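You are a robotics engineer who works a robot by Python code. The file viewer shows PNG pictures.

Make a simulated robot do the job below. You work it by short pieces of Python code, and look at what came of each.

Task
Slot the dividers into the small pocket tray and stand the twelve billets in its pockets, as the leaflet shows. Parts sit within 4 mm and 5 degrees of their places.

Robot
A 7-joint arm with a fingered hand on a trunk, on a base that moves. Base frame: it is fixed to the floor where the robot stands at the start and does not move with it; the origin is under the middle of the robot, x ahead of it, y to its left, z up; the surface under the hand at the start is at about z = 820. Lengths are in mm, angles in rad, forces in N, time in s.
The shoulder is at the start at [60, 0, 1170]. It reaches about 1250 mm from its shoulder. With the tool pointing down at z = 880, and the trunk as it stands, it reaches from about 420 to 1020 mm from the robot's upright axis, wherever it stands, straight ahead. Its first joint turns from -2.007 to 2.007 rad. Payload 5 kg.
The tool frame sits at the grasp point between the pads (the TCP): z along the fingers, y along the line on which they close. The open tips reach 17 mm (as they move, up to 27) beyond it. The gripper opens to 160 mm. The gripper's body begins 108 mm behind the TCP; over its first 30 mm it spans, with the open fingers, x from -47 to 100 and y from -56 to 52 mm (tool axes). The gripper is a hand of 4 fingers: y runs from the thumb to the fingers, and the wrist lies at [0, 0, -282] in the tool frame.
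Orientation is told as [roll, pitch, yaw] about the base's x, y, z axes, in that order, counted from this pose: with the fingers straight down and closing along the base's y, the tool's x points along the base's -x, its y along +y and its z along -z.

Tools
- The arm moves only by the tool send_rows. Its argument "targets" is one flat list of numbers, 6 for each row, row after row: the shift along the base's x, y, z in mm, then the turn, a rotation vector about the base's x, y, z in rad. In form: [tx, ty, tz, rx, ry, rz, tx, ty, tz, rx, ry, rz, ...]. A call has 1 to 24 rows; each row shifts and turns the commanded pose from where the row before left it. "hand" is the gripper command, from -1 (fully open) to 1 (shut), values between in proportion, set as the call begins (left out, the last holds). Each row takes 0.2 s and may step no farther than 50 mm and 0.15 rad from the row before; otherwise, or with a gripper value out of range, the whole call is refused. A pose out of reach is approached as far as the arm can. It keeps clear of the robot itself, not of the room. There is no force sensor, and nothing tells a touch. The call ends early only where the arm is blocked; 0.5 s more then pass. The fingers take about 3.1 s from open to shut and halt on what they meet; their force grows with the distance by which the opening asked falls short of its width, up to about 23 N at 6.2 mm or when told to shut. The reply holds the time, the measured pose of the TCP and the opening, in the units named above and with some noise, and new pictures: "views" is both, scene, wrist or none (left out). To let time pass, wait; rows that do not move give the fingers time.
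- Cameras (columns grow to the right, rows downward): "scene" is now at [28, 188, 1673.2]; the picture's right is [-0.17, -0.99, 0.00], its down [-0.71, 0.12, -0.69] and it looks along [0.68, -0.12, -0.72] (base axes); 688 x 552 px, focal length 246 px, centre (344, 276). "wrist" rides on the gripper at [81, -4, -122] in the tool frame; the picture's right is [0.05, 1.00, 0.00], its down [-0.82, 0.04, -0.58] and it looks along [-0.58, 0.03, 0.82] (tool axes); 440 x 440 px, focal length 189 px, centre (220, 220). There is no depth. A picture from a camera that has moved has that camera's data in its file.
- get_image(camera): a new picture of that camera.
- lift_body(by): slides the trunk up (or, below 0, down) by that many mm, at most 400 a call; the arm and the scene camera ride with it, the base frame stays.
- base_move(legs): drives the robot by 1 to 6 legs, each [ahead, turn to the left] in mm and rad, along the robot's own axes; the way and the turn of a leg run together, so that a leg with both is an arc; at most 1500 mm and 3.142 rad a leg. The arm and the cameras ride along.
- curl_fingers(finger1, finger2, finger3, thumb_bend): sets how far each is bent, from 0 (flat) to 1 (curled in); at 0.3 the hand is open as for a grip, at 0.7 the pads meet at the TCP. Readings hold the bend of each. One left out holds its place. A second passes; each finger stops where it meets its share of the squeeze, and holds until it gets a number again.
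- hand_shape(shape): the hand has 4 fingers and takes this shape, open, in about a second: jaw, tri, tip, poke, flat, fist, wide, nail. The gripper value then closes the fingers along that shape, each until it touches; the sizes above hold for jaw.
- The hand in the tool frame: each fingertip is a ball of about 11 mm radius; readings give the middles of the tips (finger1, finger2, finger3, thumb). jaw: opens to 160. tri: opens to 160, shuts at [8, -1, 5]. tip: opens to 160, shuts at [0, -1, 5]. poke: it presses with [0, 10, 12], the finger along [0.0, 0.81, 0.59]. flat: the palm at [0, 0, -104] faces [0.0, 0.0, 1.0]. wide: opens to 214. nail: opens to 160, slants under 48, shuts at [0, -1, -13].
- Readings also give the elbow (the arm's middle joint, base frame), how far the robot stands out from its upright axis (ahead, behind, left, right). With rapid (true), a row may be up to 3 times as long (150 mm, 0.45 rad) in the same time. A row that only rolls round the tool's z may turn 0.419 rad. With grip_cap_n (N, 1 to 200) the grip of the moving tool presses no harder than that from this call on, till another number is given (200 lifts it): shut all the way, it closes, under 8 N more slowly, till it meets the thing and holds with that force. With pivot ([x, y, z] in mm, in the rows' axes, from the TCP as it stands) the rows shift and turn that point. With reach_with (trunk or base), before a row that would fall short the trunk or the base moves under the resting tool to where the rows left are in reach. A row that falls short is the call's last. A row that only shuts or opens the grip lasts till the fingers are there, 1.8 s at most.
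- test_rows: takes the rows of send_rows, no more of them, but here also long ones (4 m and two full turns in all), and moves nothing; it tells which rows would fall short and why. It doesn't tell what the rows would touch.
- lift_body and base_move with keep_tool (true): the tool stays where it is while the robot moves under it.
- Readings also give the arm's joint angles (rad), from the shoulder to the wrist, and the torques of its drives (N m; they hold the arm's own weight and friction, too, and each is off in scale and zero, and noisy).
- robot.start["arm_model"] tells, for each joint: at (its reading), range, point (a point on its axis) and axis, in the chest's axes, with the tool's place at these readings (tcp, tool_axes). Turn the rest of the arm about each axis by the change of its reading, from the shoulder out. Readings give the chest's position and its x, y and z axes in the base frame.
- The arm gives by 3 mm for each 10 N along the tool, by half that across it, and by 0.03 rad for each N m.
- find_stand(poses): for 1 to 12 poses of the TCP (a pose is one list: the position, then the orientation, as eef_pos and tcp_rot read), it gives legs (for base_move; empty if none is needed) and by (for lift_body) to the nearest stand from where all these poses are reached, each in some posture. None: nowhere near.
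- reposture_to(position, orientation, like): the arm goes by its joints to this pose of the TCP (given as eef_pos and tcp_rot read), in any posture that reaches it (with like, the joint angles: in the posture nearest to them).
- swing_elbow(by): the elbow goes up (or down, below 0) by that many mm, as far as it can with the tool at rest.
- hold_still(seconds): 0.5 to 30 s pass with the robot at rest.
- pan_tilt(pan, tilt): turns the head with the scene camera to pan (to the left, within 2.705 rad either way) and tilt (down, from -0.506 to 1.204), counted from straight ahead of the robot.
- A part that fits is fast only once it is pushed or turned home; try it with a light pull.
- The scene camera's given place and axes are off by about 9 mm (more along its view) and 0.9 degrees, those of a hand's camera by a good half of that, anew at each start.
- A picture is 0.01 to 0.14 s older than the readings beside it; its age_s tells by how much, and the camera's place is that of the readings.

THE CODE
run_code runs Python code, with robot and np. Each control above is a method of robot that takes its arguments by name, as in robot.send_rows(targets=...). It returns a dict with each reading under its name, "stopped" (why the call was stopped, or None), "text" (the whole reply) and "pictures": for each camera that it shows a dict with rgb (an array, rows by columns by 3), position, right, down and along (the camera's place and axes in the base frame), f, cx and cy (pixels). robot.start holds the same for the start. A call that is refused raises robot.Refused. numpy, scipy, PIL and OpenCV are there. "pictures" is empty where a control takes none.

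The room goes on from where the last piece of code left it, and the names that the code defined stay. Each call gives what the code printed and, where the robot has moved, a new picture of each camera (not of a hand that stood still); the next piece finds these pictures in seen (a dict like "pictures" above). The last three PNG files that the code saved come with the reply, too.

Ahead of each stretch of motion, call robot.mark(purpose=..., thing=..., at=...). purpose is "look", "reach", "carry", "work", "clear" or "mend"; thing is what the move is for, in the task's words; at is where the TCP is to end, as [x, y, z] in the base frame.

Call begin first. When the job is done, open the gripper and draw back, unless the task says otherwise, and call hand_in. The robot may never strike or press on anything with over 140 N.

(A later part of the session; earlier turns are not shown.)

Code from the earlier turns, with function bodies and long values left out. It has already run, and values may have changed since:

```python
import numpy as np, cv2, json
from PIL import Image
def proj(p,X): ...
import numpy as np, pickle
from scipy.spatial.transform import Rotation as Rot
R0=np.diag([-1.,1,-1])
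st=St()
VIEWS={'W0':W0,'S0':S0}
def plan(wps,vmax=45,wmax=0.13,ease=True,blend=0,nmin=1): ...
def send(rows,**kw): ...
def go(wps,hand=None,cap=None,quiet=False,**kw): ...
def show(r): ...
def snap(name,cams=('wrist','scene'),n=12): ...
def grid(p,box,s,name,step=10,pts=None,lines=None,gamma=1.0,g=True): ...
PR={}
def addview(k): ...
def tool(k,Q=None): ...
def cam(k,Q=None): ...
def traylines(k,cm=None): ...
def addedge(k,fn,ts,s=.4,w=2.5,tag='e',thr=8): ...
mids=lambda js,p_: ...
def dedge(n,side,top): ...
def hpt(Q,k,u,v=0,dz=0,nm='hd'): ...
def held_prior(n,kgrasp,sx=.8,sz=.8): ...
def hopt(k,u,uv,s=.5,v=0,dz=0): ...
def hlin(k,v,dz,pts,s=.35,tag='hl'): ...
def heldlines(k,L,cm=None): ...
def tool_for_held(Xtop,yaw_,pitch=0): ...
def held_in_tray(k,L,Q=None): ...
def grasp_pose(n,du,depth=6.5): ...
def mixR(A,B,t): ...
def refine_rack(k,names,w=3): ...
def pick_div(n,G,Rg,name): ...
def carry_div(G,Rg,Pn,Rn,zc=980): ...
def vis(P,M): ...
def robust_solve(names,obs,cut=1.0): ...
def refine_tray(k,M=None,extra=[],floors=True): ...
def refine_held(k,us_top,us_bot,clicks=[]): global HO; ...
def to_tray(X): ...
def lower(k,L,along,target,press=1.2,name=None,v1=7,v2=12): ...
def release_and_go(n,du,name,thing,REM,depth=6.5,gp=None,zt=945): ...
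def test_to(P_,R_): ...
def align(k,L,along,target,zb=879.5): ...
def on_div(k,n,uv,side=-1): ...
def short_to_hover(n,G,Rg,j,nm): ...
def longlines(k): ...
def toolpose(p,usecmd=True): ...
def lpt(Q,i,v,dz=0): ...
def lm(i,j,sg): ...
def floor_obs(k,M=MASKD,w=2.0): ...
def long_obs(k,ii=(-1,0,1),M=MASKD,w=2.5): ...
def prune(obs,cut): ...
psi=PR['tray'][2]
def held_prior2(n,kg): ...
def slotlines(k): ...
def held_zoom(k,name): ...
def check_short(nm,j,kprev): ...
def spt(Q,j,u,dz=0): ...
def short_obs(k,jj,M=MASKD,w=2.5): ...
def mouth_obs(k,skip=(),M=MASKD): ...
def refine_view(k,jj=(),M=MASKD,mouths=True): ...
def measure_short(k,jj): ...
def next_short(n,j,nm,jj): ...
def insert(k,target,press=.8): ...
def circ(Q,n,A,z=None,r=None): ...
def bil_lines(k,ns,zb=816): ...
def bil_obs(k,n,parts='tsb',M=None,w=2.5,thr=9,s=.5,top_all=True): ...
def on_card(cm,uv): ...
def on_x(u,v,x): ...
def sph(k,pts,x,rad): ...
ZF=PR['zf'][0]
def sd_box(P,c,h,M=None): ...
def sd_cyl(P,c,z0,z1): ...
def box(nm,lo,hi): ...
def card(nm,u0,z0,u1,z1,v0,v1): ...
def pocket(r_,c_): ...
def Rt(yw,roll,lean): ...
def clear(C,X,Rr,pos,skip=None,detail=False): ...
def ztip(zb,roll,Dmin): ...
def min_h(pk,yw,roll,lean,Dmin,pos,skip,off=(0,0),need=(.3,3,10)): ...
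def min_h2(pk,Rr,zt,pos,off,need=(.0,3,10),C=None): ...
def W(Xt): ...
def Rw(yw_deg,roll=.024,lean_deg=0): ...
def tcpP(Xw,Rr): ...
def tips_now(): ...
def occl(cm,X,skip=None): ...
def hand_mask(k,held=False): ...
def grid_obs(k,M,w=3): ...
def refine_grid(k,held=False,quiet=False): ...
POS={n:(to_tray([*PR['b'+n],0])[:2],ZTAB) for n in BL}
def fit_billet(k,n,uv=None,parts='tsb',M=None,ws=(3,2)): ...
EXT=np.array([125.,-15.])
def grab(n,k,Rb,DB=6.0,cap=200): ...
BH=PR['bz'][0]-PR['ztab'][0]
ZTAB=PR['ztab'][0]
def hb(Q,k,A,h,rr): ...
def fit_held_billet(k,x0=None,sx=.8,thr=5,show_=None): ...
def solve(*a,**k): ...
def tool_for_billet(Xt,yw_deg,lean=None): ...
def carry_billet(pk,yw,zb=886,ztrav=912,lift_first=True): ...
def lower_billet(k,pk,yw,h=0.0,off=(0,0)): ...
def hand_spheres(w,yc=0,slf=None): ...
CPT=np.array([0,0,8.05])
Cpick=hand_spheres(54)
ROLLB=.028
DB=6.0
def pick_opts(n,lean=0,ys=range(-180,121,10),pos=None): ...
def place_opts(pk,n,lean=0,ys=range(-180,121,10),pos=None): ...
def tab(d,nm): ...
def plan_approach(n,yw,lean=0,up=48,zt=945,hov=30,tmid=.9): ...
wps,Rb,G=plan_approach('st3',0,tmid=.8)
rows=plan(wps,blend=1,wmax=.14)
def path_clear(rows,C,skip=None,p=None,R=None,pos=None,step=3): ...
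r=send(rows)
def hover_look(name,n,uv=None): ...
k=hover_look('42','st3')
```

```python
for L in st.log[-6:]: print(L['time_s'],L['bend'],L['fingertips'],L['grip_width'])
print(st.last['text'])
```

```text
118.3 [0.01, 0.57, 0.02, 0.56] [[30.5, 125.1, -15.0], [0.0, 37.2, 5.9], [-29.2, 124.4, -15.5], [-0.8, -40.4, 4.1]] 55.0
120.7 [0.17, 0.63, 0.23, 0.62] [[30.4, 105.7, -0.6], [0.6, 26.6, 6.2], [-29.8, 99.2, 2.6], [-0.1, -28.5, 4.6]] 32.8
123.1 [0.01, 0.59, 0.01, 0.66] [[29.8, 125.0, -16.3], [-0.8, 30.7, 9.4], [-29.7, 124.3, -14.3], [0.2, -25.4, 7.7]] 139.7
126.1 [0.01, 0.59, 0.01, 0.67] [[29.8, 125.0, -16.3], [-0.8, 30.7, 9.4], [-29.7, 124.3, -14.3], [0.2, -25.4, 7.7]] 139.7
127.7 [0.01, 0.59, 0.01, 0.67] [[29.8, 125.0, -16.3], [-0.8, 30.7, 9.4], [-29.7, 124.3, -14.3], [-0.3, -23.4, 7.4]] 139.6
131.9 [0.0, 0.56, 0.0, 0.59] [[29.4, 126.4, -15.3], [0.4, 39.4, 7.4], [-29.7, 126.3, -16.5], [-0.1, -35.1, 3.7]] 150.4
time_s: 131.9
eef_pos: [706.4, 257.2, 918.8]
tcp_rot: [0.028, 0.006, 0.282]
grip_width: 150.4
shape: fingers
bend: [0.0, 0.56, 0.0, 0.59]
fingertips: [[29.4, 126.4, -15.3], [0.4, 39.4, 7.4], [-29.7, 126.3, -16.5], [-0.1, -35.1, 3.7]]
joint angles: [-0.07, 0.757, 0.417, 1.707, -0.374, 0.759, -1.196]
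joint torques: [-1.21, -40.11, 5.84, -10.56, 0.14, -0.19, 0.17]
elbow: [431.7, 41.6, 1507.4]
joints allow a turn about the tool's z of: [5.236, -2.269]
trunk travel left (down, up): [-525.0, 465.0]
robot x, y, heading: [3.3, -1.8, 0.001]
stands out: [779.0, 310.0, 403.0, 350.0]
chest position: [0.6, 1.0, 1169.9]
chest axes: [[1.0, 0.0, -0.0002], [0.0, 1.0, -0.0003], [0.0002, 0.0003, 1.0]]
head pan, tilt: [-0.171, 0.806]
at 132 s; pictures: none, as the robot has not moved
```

```python
def curl(**kw):
    r=robot.curl_fingers(**kw); st.last=r; st.log.append({k:v for k,v in r.items() if k!='pictures'}); show(r); print('  bend',r['bend'],r['fingertips']); return r
def grab2(n,k,Rb,db=6.0,yc=3.0,f2=.78,th=.78):
    t,R=tool(k); off=(VIEWS[k]['cmd'][0]-t)*[.7,.7,.5]
    Gb=tcpP(np.r_[PR['b'+n],PR['bz'][0]-db],Rb)+off-Rb.as_matrix()@R0@[0,yc,0]
    r=go([(np.r_[Gb[:2],Gb[2]+20],Rb,12),(Gb,Rb,10)],ease=False)
    curl(finger1=0,finger2=f2,finger3=0,thumb_bend=th); return Gb
Gb=grab2('st3',k,Rb)
snap('43',('wrist',)); addview('W43')
c=fit_held_billet('W43',[0,3,2,.03,0],show_='b.png')
```

```text
t 132.9 pos [705.7, 254.5, 889.1] rot [0.028, 0.004, 0.282] cmd [706.99 253.92 887.73] [0.028 0.    0.285] grip 150.4
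t 134.0 pos [706.0, 254.4, 889.6] rot [0.028, 0.004, 0.282] cmd [706.99 253.92 887.73] [0.028 0.    0.285] grip 133.7
  bend [0.0, 0.57, 0.0, 0.66] [[29.4, 126.4, -15.3], [0.3, 37.5, 6.7], [-29.7, 126.3, -16.5], [0.2, -19.2, 3.4]]
  hb [0.14  4.505 0.85  0.023 0.004] sd [0.407 0.264 0.698 0.005 0.005] n 28 low 13 rms 0.66
  top [206.92  46.53 887.86] bottom [206.43  46.85 820.36]
at 134 s; pictures: scene, wrist, b.png
```

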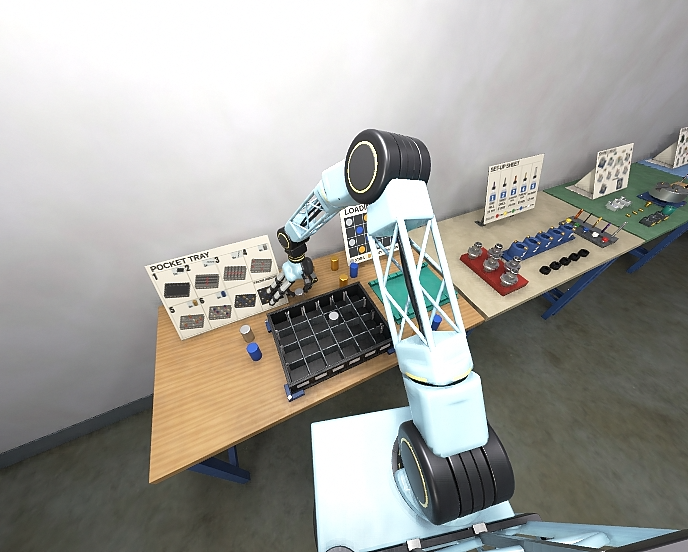

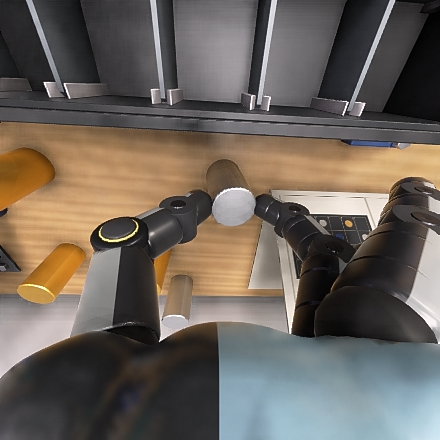

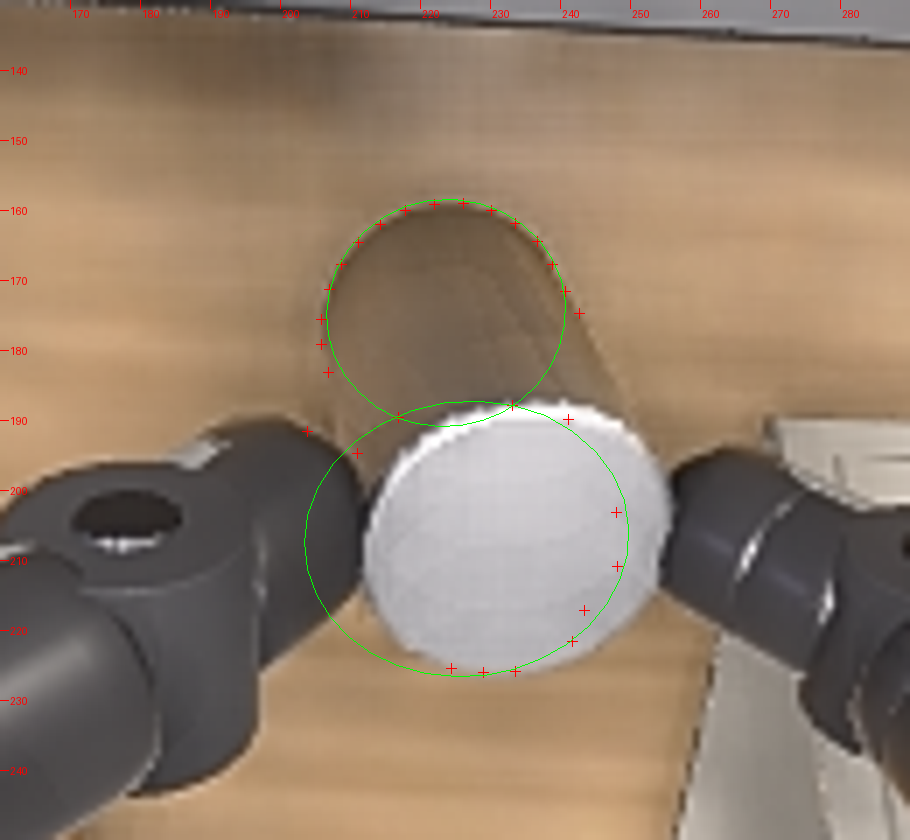

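```python
c=fit_held_billet('W43',[0,10,2,.11,0],show_='b.png')
print(st.last['joint torques'], st.log[-2]['joint torques'], st.log[-2]['fingertips'])
```

```text
hb [ 0.083 10.724  1.598  0.127  0.002] sd [0.296 0.137 0.458 0.004 0.004] n 43 low 13 rms 0.34
  top [206.99  52.77 887.28] bottom [206.62  46.07 820.11]
[-3.94, -41.18, 7.23, -10.5, 0.64, -0.44, 0.28] [-0.83, -39.13, 6.24, -11.11, 0.07, -0.19, 0.31] [[29.4, 126.4, -15.3], [0.4, 39.4, 7.4], [-29.7, 126.3, -16.5], [-0.1, -35.1, 3.7]]
at 134 s; pictures: b.png
```

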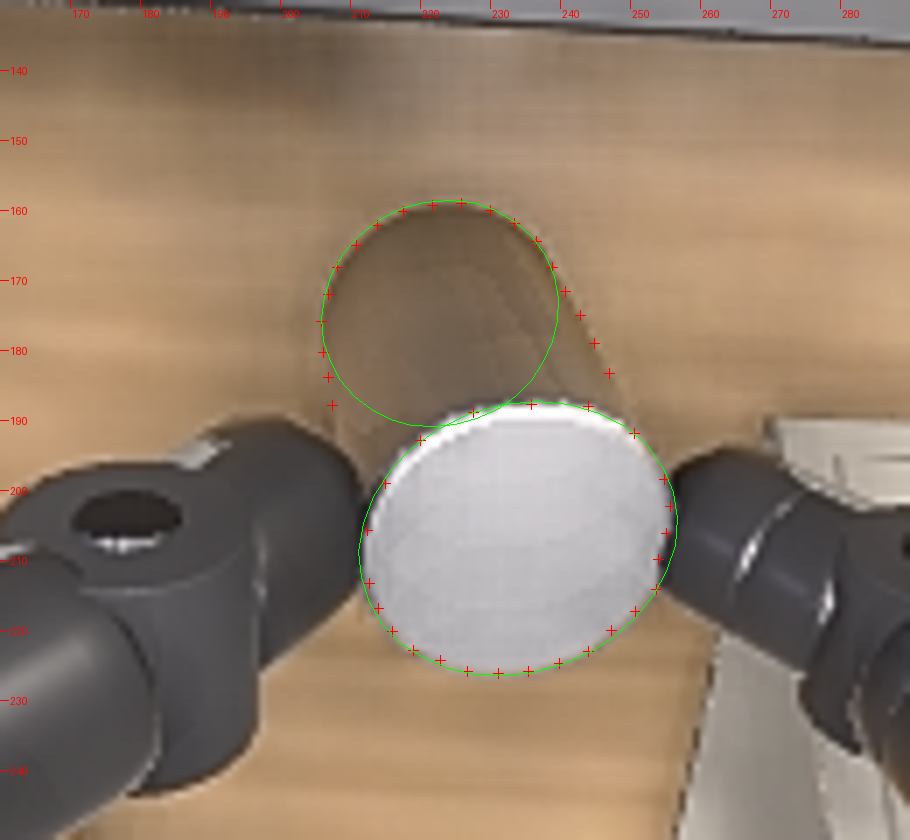

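```python
def ball_outline(k,c,r):
    t,R=tool(k); cm=cam(k); X=t+R@np.array(c,float); d=X-cm['position']; D=np.linalg.norm(d); d/=D
    e1=np.cross(d,[1,0,0.3]); e1/=np.linalg.norm(e1); e2=np.cross(d,e1); a=np.linspace(0,2*np.pi,50)
    return proj(cm,X-d*r*r/D+r*np.sqrt(1-(r/D)**2)*(np.cos(a)[:,None]*e1+np.sin(a)[:,None]*e2))
ims=[]
for k_,f_,t_ in(('W42',[0,39.4,7.4],[0,-35.1,3.7]),('W43',[0,39.5,6.7],[0,-19.2,3.4])):
    ims.append(grid(VIEWS[k_],(150,175,290,235),9,None,lines=[ball_outline(k_,f_,11),ball_outline(k_,t_,13)],gamma=.7))
o=Image.new('RGB',(ims[0].width,ims[0].height*2)); o.paste(ims[0],(0,0)); o.paste(ims[1],(0,ims[0].height)); o.save('a.png')
```

```text
at 134 s; pictures: a.png
```

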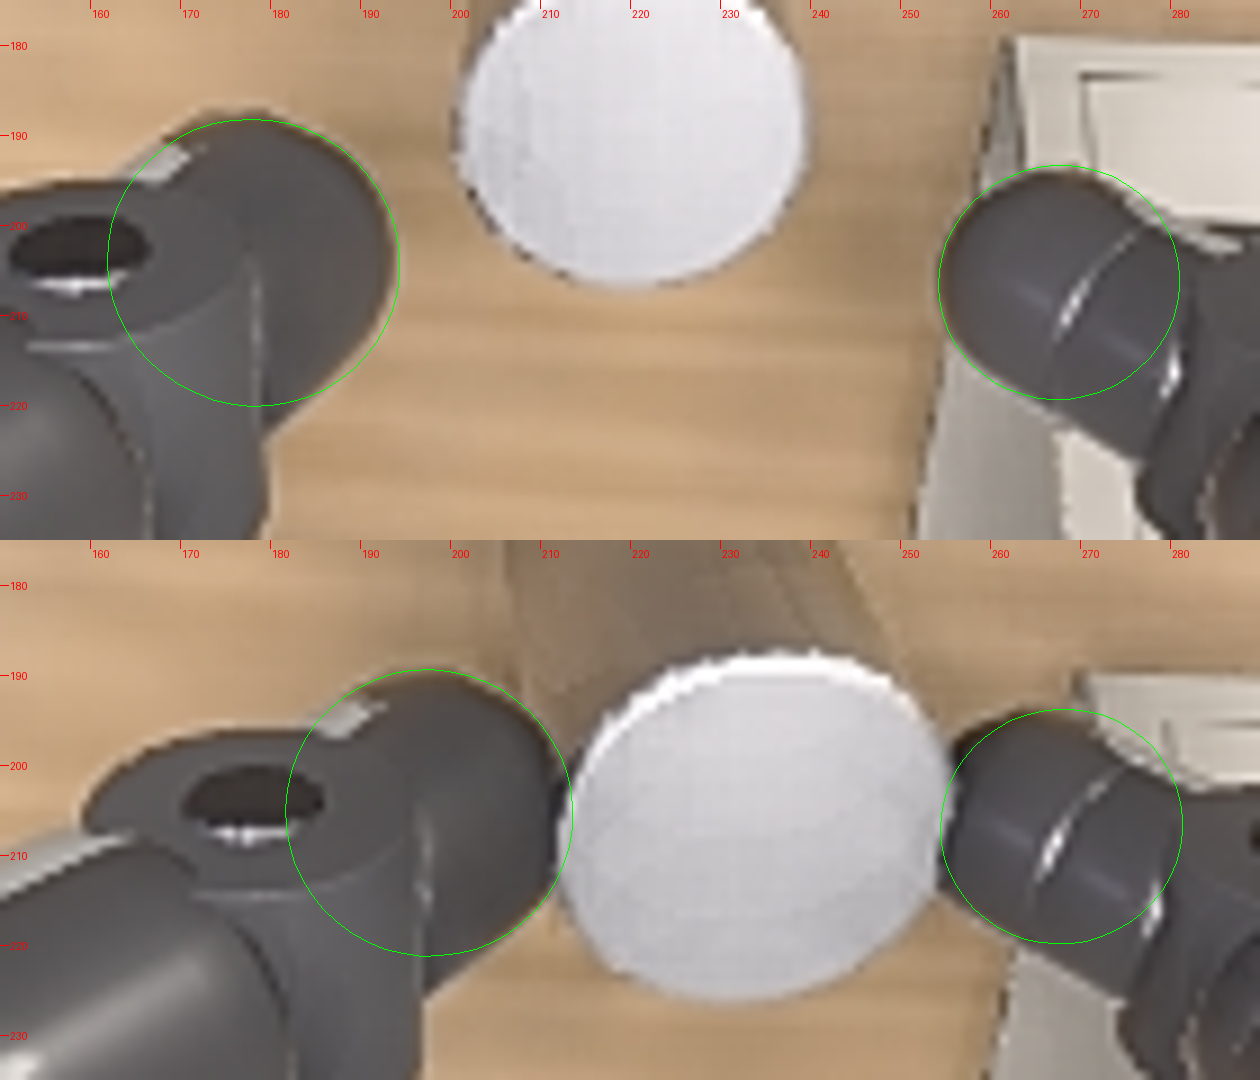

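```python
Pn,Rn=tool_for_billet([*pocket(2,0),886],-80)
robot.mark(purpose='carry',thing='steel billet',at=[float(x) for x in tcpP(W([*pocket(2,0),ZF+BH-4]),Rw(-80))])
ey=st.R.as_matrix()@R0@[0,1,0]; ey[2]=0
rows=np.zeros((4,6)); rows[0,:3]=-3.5*ey; rows[1,:3]=-3.2*ey+[0,0,1]; rows[2,2]=4; rows[3,2]=6
r=send(rows); show(r); print(r['bend'],r['fingertips'],r['joint torques'])
snap('44',('wrist',)); addview('W44')
c=fit_held_billet('W44',[0,9,3,.08,0],show_='b.png')
```

```text
t 136.0 pos [709.6, 247.7, 897.0] rot [0.025, 0.003, 0.283] cmd [708.87 247.49 898.73] [0.028 0.    0.285] grip 134.0
[0.0, 0.57, 0.0, 0.66] [[29.4, 126.4, -15.3], [0.1, 35.6, 7.1], [-29.7, 126.3, -16.5], [0.2, -19.2, 3.4]] [-0.96, -44.3, 6.07, -12.8, 0.37, 0.19, 0.22]
  hb [-0.17  10.301  3.791  0.08   0.001] sd [0.297 0.136 0.467 0.004 0.004] n 44 low 13 rms 0.4
  top [207.71  45.89 893.9 ] bottom [207.33  42.2  826.5 ]
at 136 s; pictures: scene, wrist, b.png
```

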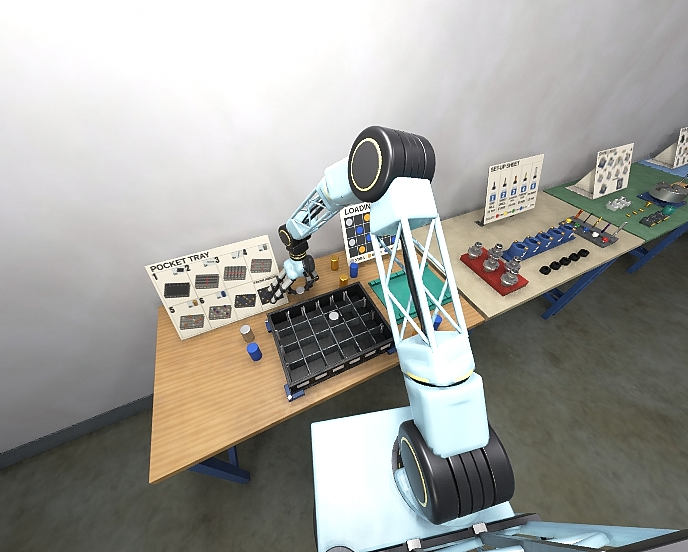

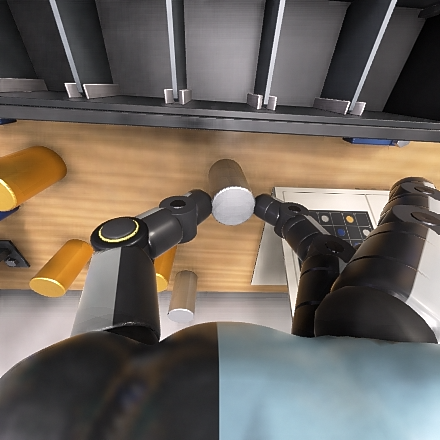

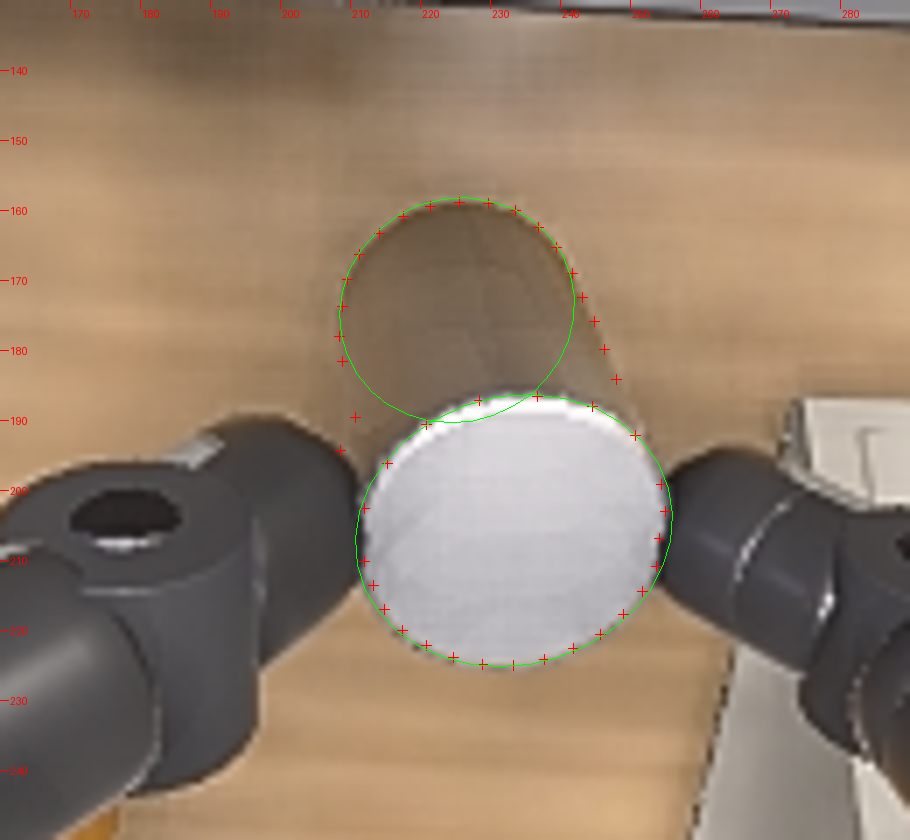

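```python
robot.mark(purpose='mend',thing='steel billet',at=[float(st.p[0]),float(st.p[1]),884.0])
rows=np.zeros((3,6)); rows[:,2]=[-4.5,-3.5,-1.8]
r=send(rows); show(r); print(r['joint torques'])
curl(finger1=0,finger2=.56,finger3=0,thumb_bend=.59)
snap('45',('wrist',)); addview('W45')
c=fit_held_billet('W45',[0,5,3,.028,0],show_='b.png')
```

```text
t 137.1 pos [708.4, 247.4, 889.0] rot [0.028, 0.005, 0.283] cmd [708.87 247.49 888.93] [0.028 0.    0.285] grip 134.0
[-0.89, -41.4, 5.31, -11.12, 0.19, -0.2, 0.16]
t 138.3 pos [707.7, 248.5, 888.4] rot [0.028, 0.005, 0.283] cmd [708.87 247.49 888.93] [0.028 0.    0.285] grip 149.9
  bend [0.0, 0.56, 0.0, 0.59] [[29.4, 126.4, -15.3], [0.1, 39.3, 6.8], [-29.7, 126.3, -16.5], [0.6, -35.7, 3.9]]
  hb [-0.623  7.023  2.208  0.032  0.001] sd [0.297 0.131 0.456 0.003 0.004] n 44 low 13 rms 0.31
  top [207.66  43.27 886.57] bottom [207.33  42.96 819.07]
at 138 s; pictures: scene, wrist, b.png
```

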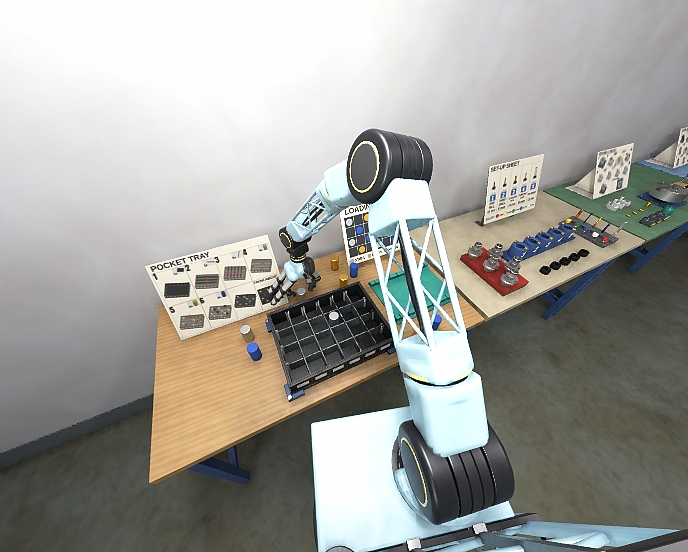

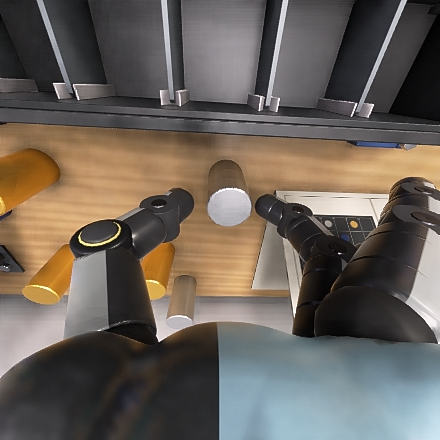

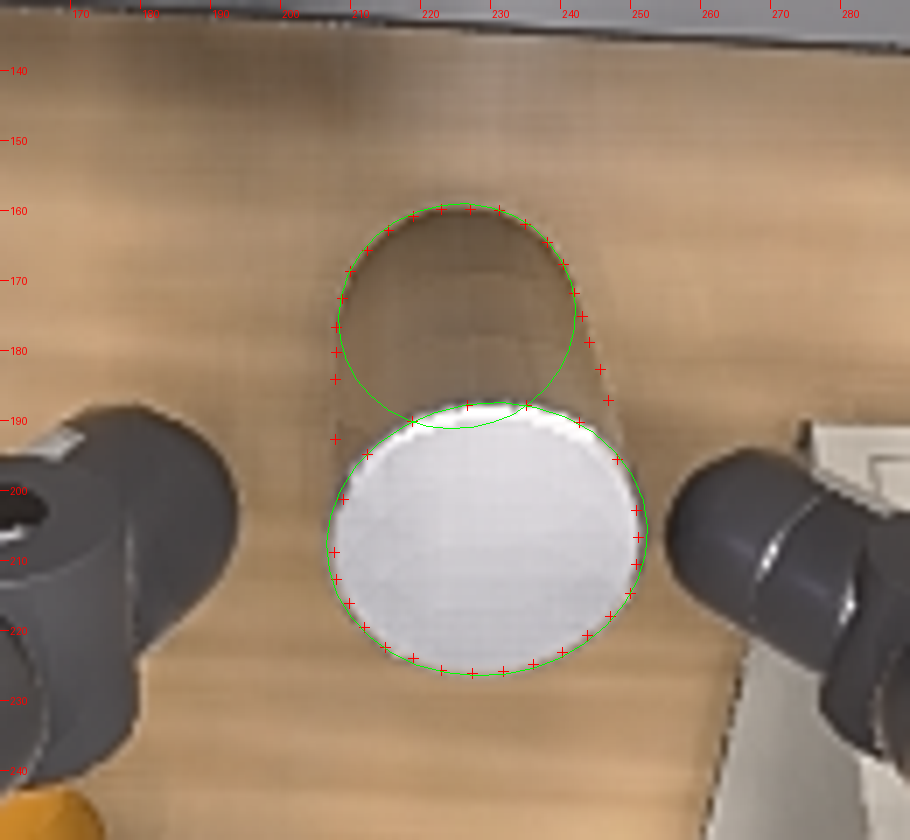

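```python
CPT=np.array([0,0,5.45])
rows=np.zeros((1,6)); rows[0,:3]=[0,0,-5]; rows[0,:3]+=st.R.as_matrix()@R0@[-.6,0,0]
r=send(rows); show(r)
curl(finger1=0,finger2=.78,finger3=0,thumb_bend=.78); print(st.last['joint torques'])
snap('46',('wrist',)); addview('W46')
def fit_held(k,ys=(3,7,11,14),z=-2,show_='b.png'):
    import io,contextlib
    best=None
    for y in ys:
        for tl in(.03,.08,.13):
            with contextlib.redirect_stdout(io.StringIO()) as f:
                try: fit_held_billet(k,[0,y,z,tl,0])
                except Exception as e: continue
            tx=f.getvalue().split(); n=int(tx[tx.index('n')+1]); rms=float(tx[tx.index('rms')+1]); sc=n/(1+(rms/.5)**2)
            if best is None or sc>best[0]: best=(sc,PR['hb'].copy())
    return fit_held_billet(k,list(best[1]*[0,1,1,1,1]),show_=show_)
c=fit_held('W46')
```

```text
t 138.9 pos [707.5, 247.6, 882.5] rot [0.028, 0.005, 0.283] cmd [709.45 247.66 883.93] [0.028 0.    0.285] grip 149.4
t 139.9 pos [709.0, 247.7, 884.1] rot [0.028, 0.005, 0.283] cmd [709.45 247.66 883.93] [0.028 0.    0.285] grip 133.4
  bend [0.0, 0.57, 0.0, 0.66] [[29.4, 126.4, -15.3], [-1.0, 37.0, 7.0], [-29.7, 126.3, -16.5], [0.4, -18.7, 3.1]]
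[-3.46, -39.39, 6.0, -9.91, 0.25, -0.28, 0.17]
  hb [ 0.075 11.235 -3.284  0.078  0.003] sd [0.29  0.137 0.436 0.003 0.004] n 44 low 13 rms 0.44
  top [207.69  46.5  887.58] bottom [207.25  43.12 820.17]
at 140 s; pictures: scene, wrist, b.png
```

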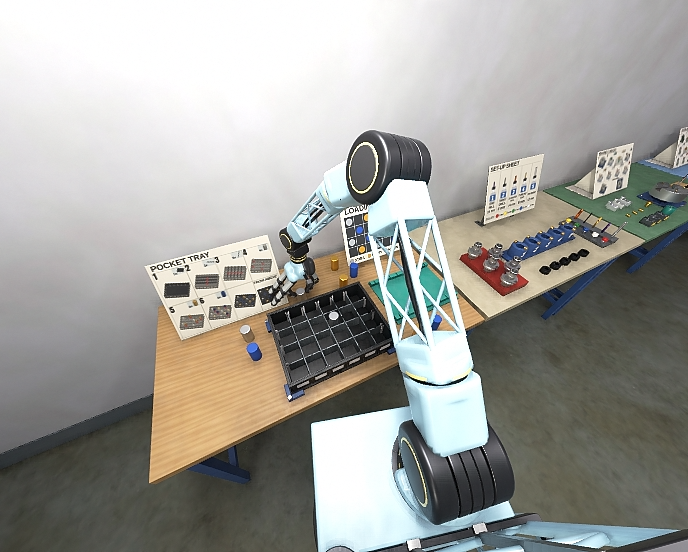

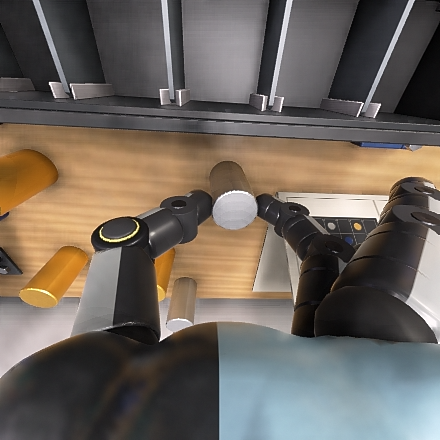

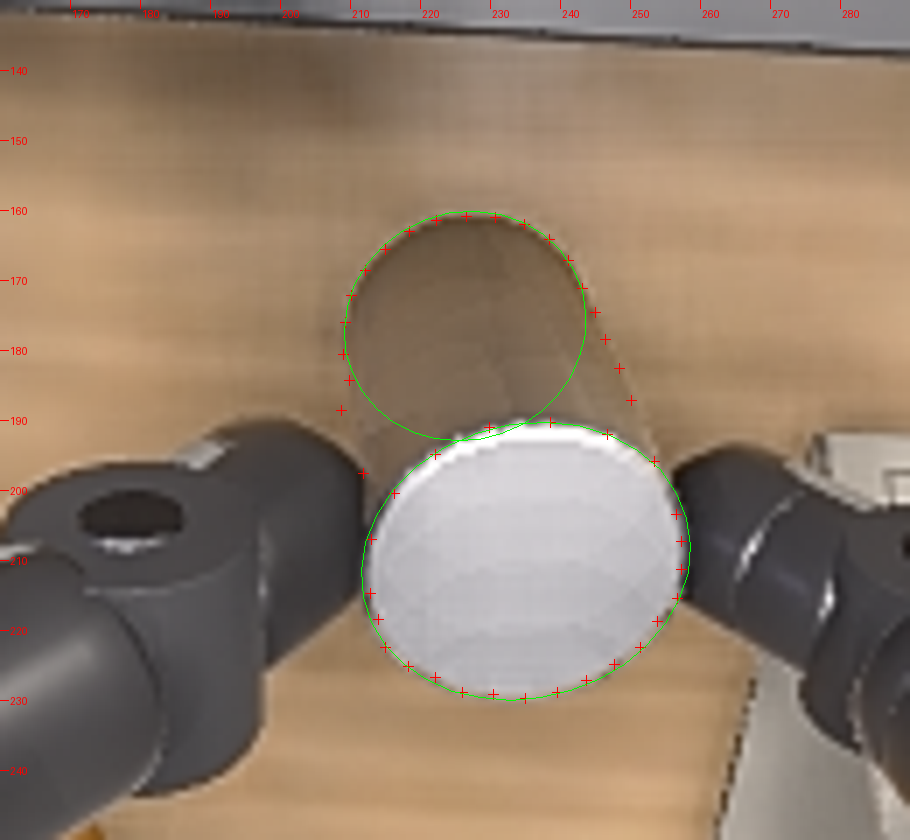

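```python
def hand_sph(yf,yt):
    C=[]
    def cap(a,b,r0,r1,grp):
        a=np.array(a,float);b=np.array(b,float);n=max(2,int(np.linalg.norm(b-a)/(r0/3))+1)
        for t_ in np.linspace(0,1,n): C.append([*(a+t_*(b-a)),r0+t_*(r1-r0),grp])
    y=yf; s_=np.radians(43-(y-21.5)*.81); tip=[0,y,7.1]; dip=[0,y+25*np.sin(s_),7.1-25*np.cos(s_)]; f=(y-21.5)/68.5; pip=[0,52+18*f,-50.2-6.8*f]
    cap(tip,dip,11,11.5,0);cap(dip,pip,12,13,0);cap(pip,[0,40,-110],13,15,2)
    y=yt; f=(-y-24.5)/68; s_=np.radians(26-44*f); tip=[0,y,3.6]; ip=[0,y-24*np.sin(s_),3.6-24*np.cos(s_)]; mp=[0,-55-11*f,-53.8-4*f]
    cap(tip,ip,13,13.5,0);cap(ip,mp,14,15,0);cap(mp,[0,-36,-112],15,19,2)
    for x in(-30,30):
        cap([x,*EXT],[x,106,-30],11,11.5,1);cap([x,106,-30],[x,77.5,-62],12,13,1);cap([x,77.5,-62],[x,40,-110],13,15,1)
    for x in(-25,25):
        for y in(-30,27): cap([x,y,-128],[x,y*.6,-160],27,27,2)
    cap([40,-4,-170],[88,-4,-135],15,22,2);cap([0,0,-165],[0,0,-240],42,50,2);cap([0,0,-250],[0,0,-285],62,62,2)
    return np.array(C)
def draw_hand(k,C,name,box=(60,150,440,330),s=3.4):
    L=[ball_outline(k,c[:3],c[3]) for c in C[::2] if c[2]>-75]
    grid(VIEWS[k],box,s,name,lines=L,gamma=.7,g=False)
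draw_hand('W46',hand_sph(37.5,-19),'a.png')
def clear_tool(C,p,R,skip=None,pos=None): return clear(C,to_tray(p+R.as_matrix()@R0@CPT),Rot.from_euler('z',-psi)*R,pos or POS,skip,True)
def plan_carry(pk,yw,zb=886,ztrav=912,shift=0,off=(0,0),t0=.1,t1=.92):
    Pn,Rn=tool_for_billet([*(pocket(*pk)+off),zb],yw); p0=st.p.copy(); Rc=st.R; zc=Pn[2]+ztrav-zb
    ey=Rc.as_matrix()@R0@[0,1,0]; ey[2]=0; p0=p0+ey*shift
    mid=lambda t,z:np.r_[((1-t)*p0+t*Pn)[:2],z]
    wps=[(mid(0,max(p0[2]+4,zc-14)),Rc,22),(mid(t0,zc),mixR(Rc,Rn,t0),32),(mid(t1,zc),Rn,38),(mid(1,zc-10),Rn,22),(Pn,Rn,14)]
    if shift:
        sp=st.p; st.p=p0+[0,0,2]; rows=np.vstack([np.r_[st.p-sp,0,0,0],plan(wps,blend=1,wmax=.12)]); st.p=sp
    else: rows=plan(wps,blend=1,wmax=.12)
    return rows
def rep(rows,C,skip):
    o=path_clear(rows,C,skip); print(len(rows),'rows; min',[min(x[g] for x in o) for g in range(3)],'at',[int(np.argmin([x[g][0] for x in o])) for g in range(3)],'end',o[-1][3])
PR['hb'][3]=.06
rows=plan_carry((2,0),-80,shift=-3)
Chold=hand_sph(37.5,-19); rep(rows,Chold,'st3')
for yw in(-70,-80,-90,-100):
    print(yw,clear_tool(hand_sph(45,-28),*tool_for_billet([*pocket(2,0),ZF+3],yw),'st3'))
print(np.round(rows,2))
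```

```text
20 rows; min [(33.6, 'leaflet'), (8.7, 'leaflet'), (50.5, 'leaflet')] at [0, 0, 0] end [433. 291. 950.]
-70 [(-1.7, 'div'), (17.4, 'rim'), (41.9, 'rim')]
-80 [(-1.5, 'div'), (8.9, 'rim'), (43.6, 'rim')]
-90 [(-1.4, 'div'), (8.0, 'rim'), (41.6, 'rim')]
-100 [(-1.5, 'div'), (17.6, 'rim'), (35.9, 'rim')]
[[  0.84  -2.88   2.     0.     0.     0.  ]
 [  0.     0.    13.24   0.     0.     0.  ]
 [  0.     0.    18.54   0.     0.     0.  ]
 [  0.     0.    21.19   0.     0.     0.  ]
 [ -5.34   0.89  18.95   0.    -0.    -0.03]
 [-16.05   2.68  12.22   0.    -0.    -0.08]
 [-21.31   3.56   4.67   0.    -0.    -0.11]
 [-21.05   3.52   0.8    0.    -0.    -0.12]
 [-20.91   3.49   0.     0.    -0.    -0.12]
 [-20.91   3.49   0.     0.    -0.    -0.12]
 [-20.91   3.49   0.     0.    -0.    -0.12]
 [-20.91   3.49   0.     0.    -0.    -0.12]
 [-20.91   3.49   0.     0.    -0.    -0.12]
 [-20.91   3.49   0.     0.    -0.    -0.12]
 [-20.91   3.49   0.     0.    -0.    -0.12]
 [-20.91   3.49   0.     0.    -0.    -0.12]
 [-20.52   3.43  -1.83   0.    -0.    -0.09]
 [-16.41   2.74  -6.64   0.    -0.    -0.04]
 [ -7.84   1.31  -9.49   0.    -0.    -0.  ]
 [ -1.5    0.25  -8.05   0.     0.     0.  ]]
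at 140 s; pictures: a.png
```

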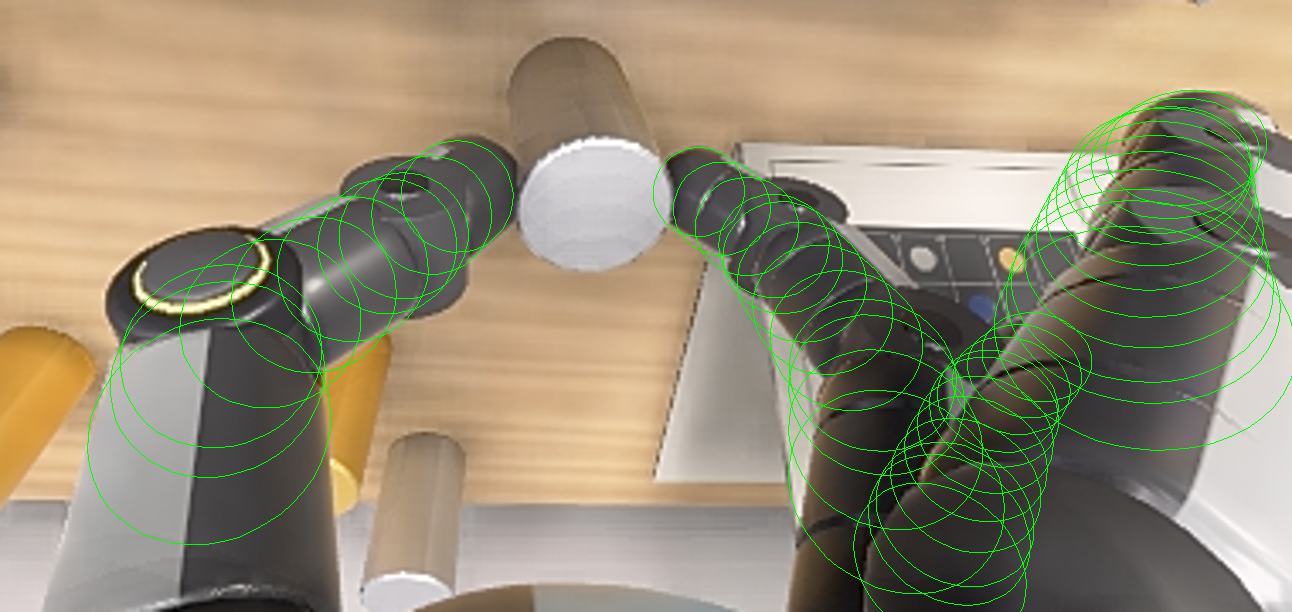

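```python
pk,yw=(2,0),-75
robot.mark(purpose='carry',thing='steel billet',at=[float(x) for x in tool_for_billet([*pocket(*pk),ZF+3],yw)[0]])
rows=plan_carry(pk,yw,shift=-3)
r=send(rows); show(r); print(r['bend'],r['fingertips'],r['joint angles'])
def hand_mask(k,held=False):
    r=VIEWS[k]['read']; ft=r['fingertips']; C=hand_sph(ft[1][1],ft[3][1]); t,R=tool(k); cm=cam(k); M=np.zeros((440,440),np.uint8); M[322:]=1
    C=C[(C[:,2]>-113)]; X=C[:,:3]@R.T+t; dz=(X-cm['position'])@cm['along']
    for q,z_,r_ in zip(proj(cm,X),dz,C[:,3]):
        if z_>25: cv2.circle(M,(int(q[0]),int(q[1])),int((r_+2)*cm['f']/z_*1.15+3),1,-1)
    if held: cv2.fillPoly(M,[np.array([(196,150),(256,150),(264,236),(196,236)],np.int32)],1)
    return M
def pocket_look(name,pk):
    snap(name,('wrist',)); k='W'+name; addview(k); q=refine_grid(k,True); c=fit_held(k); print('  pocket',pocket(*pk))
    grid(VIEWS[k],(0,0,440,440),2,'a.png',pts=q,g=False); return k
k=pocket_look('47',pk)
```

```text
t 144.2 pos [433.5, 290.2, 947.2] rot [0.059, -0.005, -1.022] cmd [433.48 290.27 949.55] [ 0.06   -0.0027 -1.0241] grip 133.3
[0.0, 0.56, 0.0, 0.66] [[29.4, 126.4, -15.3], [-1.0, 37.0, 7.0], [-29.7, 126.3, -16.5], [0.4, -18.7, 3.1]] [-0.56, 0.354, 0.122, 2.328, -0.14, 0.407, 0.25]
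   [('T-1', 3, -0.4), ('T0', 13, 0.2), ('T1', 14, -0.3), ('S-2', 8, 0.0), ('S-1', 7, 0.2), ('S0', 9, 0.2), ('S1', 3, 0.2), ('S2', 3, -0.2)]
  act-cmd [ 0.07  0.84 -1.31] [-3.08 -0.95  5.04]
  hb [ 0.724 11.078 -3.204  0.065 -0.001] sd [0.288 0.131 0.434 0.003 0.004] n 43 low 13 rms 0.29
  top [-34.48 158.15 952.09] bottom [-34.71 157.61 884.59]
  pocket [-34.45 156.71]
at 144 s; pictures: scene, wrist, b.png, a.png
```

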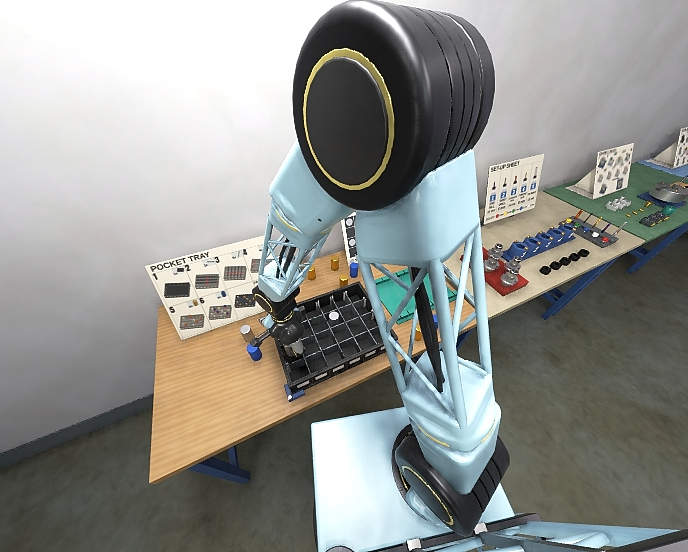

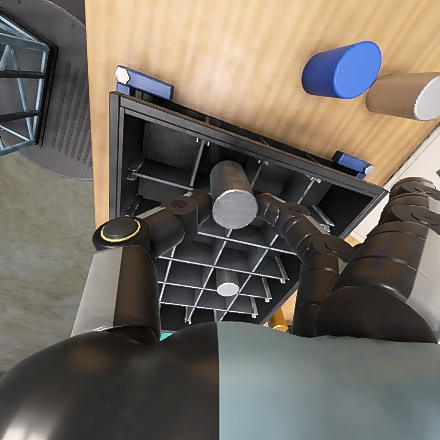

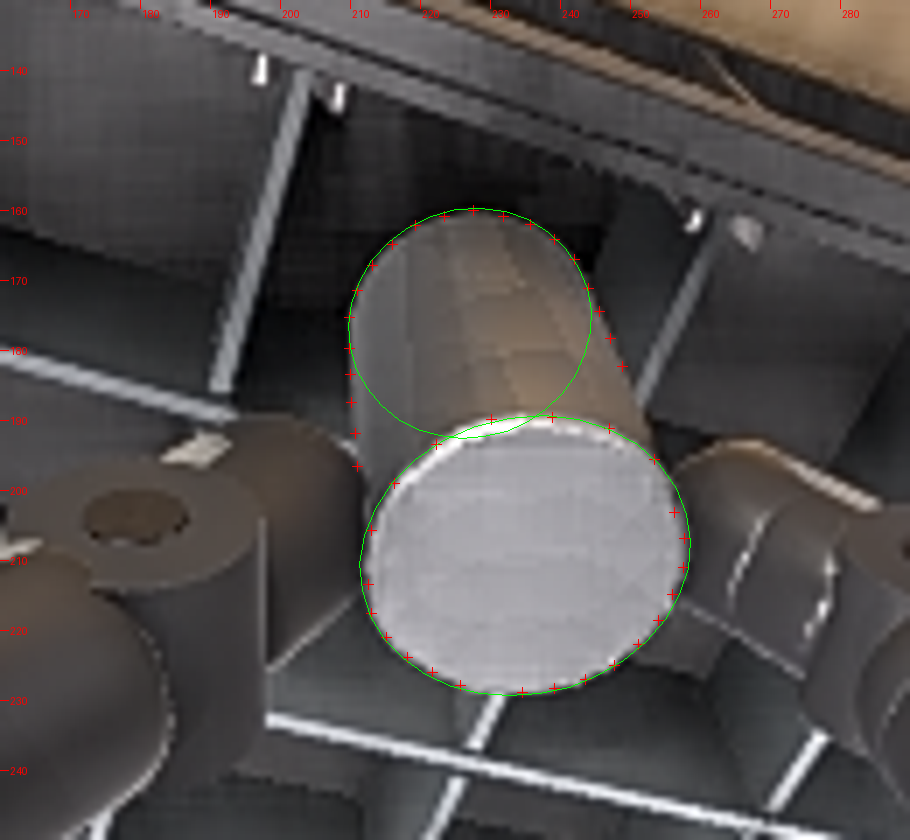

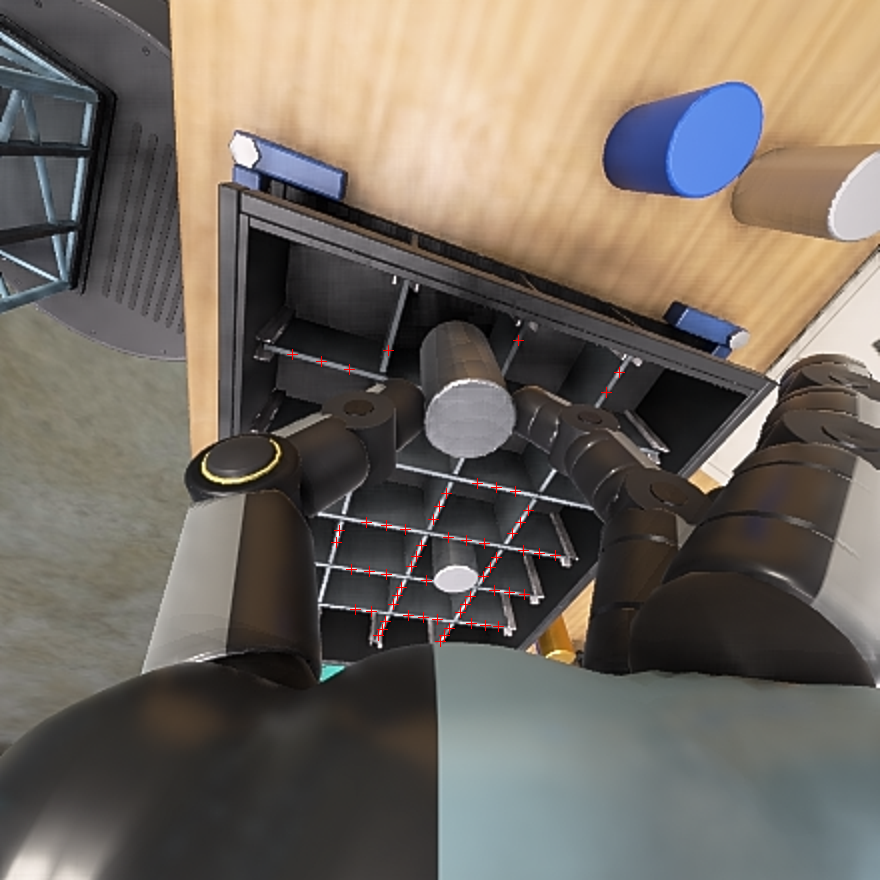

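```python
for h in(3,4,5): print(h,clear_tool(Chold,*tool_for_billet([*pocket(*pk),ZF+h],yw),'st3'))
r=lower_billet(k,pk,yw,h=4.0)
robot.mark(purpose='clear',thing='steel billet',at=[float(st.p[0]),float(st.p[1]),float(st.p[2]+48)])
curl(finger1=0,finger2=.535,finger3=0,thumb_bend=.62)
def placed(name,n,pk):
    snap(name,('wrist',)); k='W'+name; addview(k); refine_grid(k,True); z=to_tray(tool(k)[0])[2]-(ZF+BH); c=fit_held(k,ys=(5,9,13),z=z); d=c[0][:2]-pocket(*pk); print('  off top',d,np.linalg.norm(d).round(1))
    POS[n]=(c[0][:2].copy(),ZF); PR['b'+n]=W([*c[0][:2],0])[:2]; return k
k=placed('48','st3',pk)
```

```text
3 [(-0.4, 'div'), (13.5, 'rim'), (43.1, 'rim')]
4 [(0.6, 'div'), (14.3, 'rim'), (44.0, 'rim')]
5 [(1.5, 'div'), (15.2, 'rim'), (44.9, 'rim')]
  corr [  0.4   -1.29 -58.42] [ 8.6  -1.12 -4.92]
t 146.0 pos [435.9, 290.0, 890.0] rot [0.061, 0.001, -1.027] cmd [433.88 288.98 891.13] [ 0.0654  0.004  -1.029 ] grip 133.2
[[29.4, 126.4, -15.3], [-1.0, 37.0, 7.0], [-29.7, 126.3, -16.5], [0.4, -18.7, 3.1]] [-1.43, -31.87, 0.06, -7.18, 0.12, -0.45, 0.23]
t 147.2 pos [432.5, 288.3, 890.6] rot [0.064, 0.001, -1.026] cmd [433.88 288.98 891.13] [ 0.0654  0.004  -1.029 ] grip 145.1
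  bend [0.0, 0.55, 0.0, 0.62] [[29.4, 126.4, -15.3], [-0.1, 41.0, 7.3], [-29.7, 126.3, -16.5], [-0.6, -30.0, 3.8]]
   [('T-1', 4, -0.2), ('T0', 9, 0.3), ('T1', 8, -0.2), ('S-1', 2, -0.1), ('S0', 8, 0.0), ('S1', 6, 0.0)]
  act-cmd [-1.62 -0.23 -0.82] [-3.46  0.71  2.77]
  hb [ 0.195 12.217 -0.612  0.055  0.005] sd [0.291 0.134 0.441 0.004 0.004] n 43 low 11 rms 0.46
  top [-34.97 155.98 891.69] bottom [-34.57 156.56 824.2 ]
  off top [-0.52 -0.74] 0.9
at 147 s; pictures: scene, wrist, b.png
```

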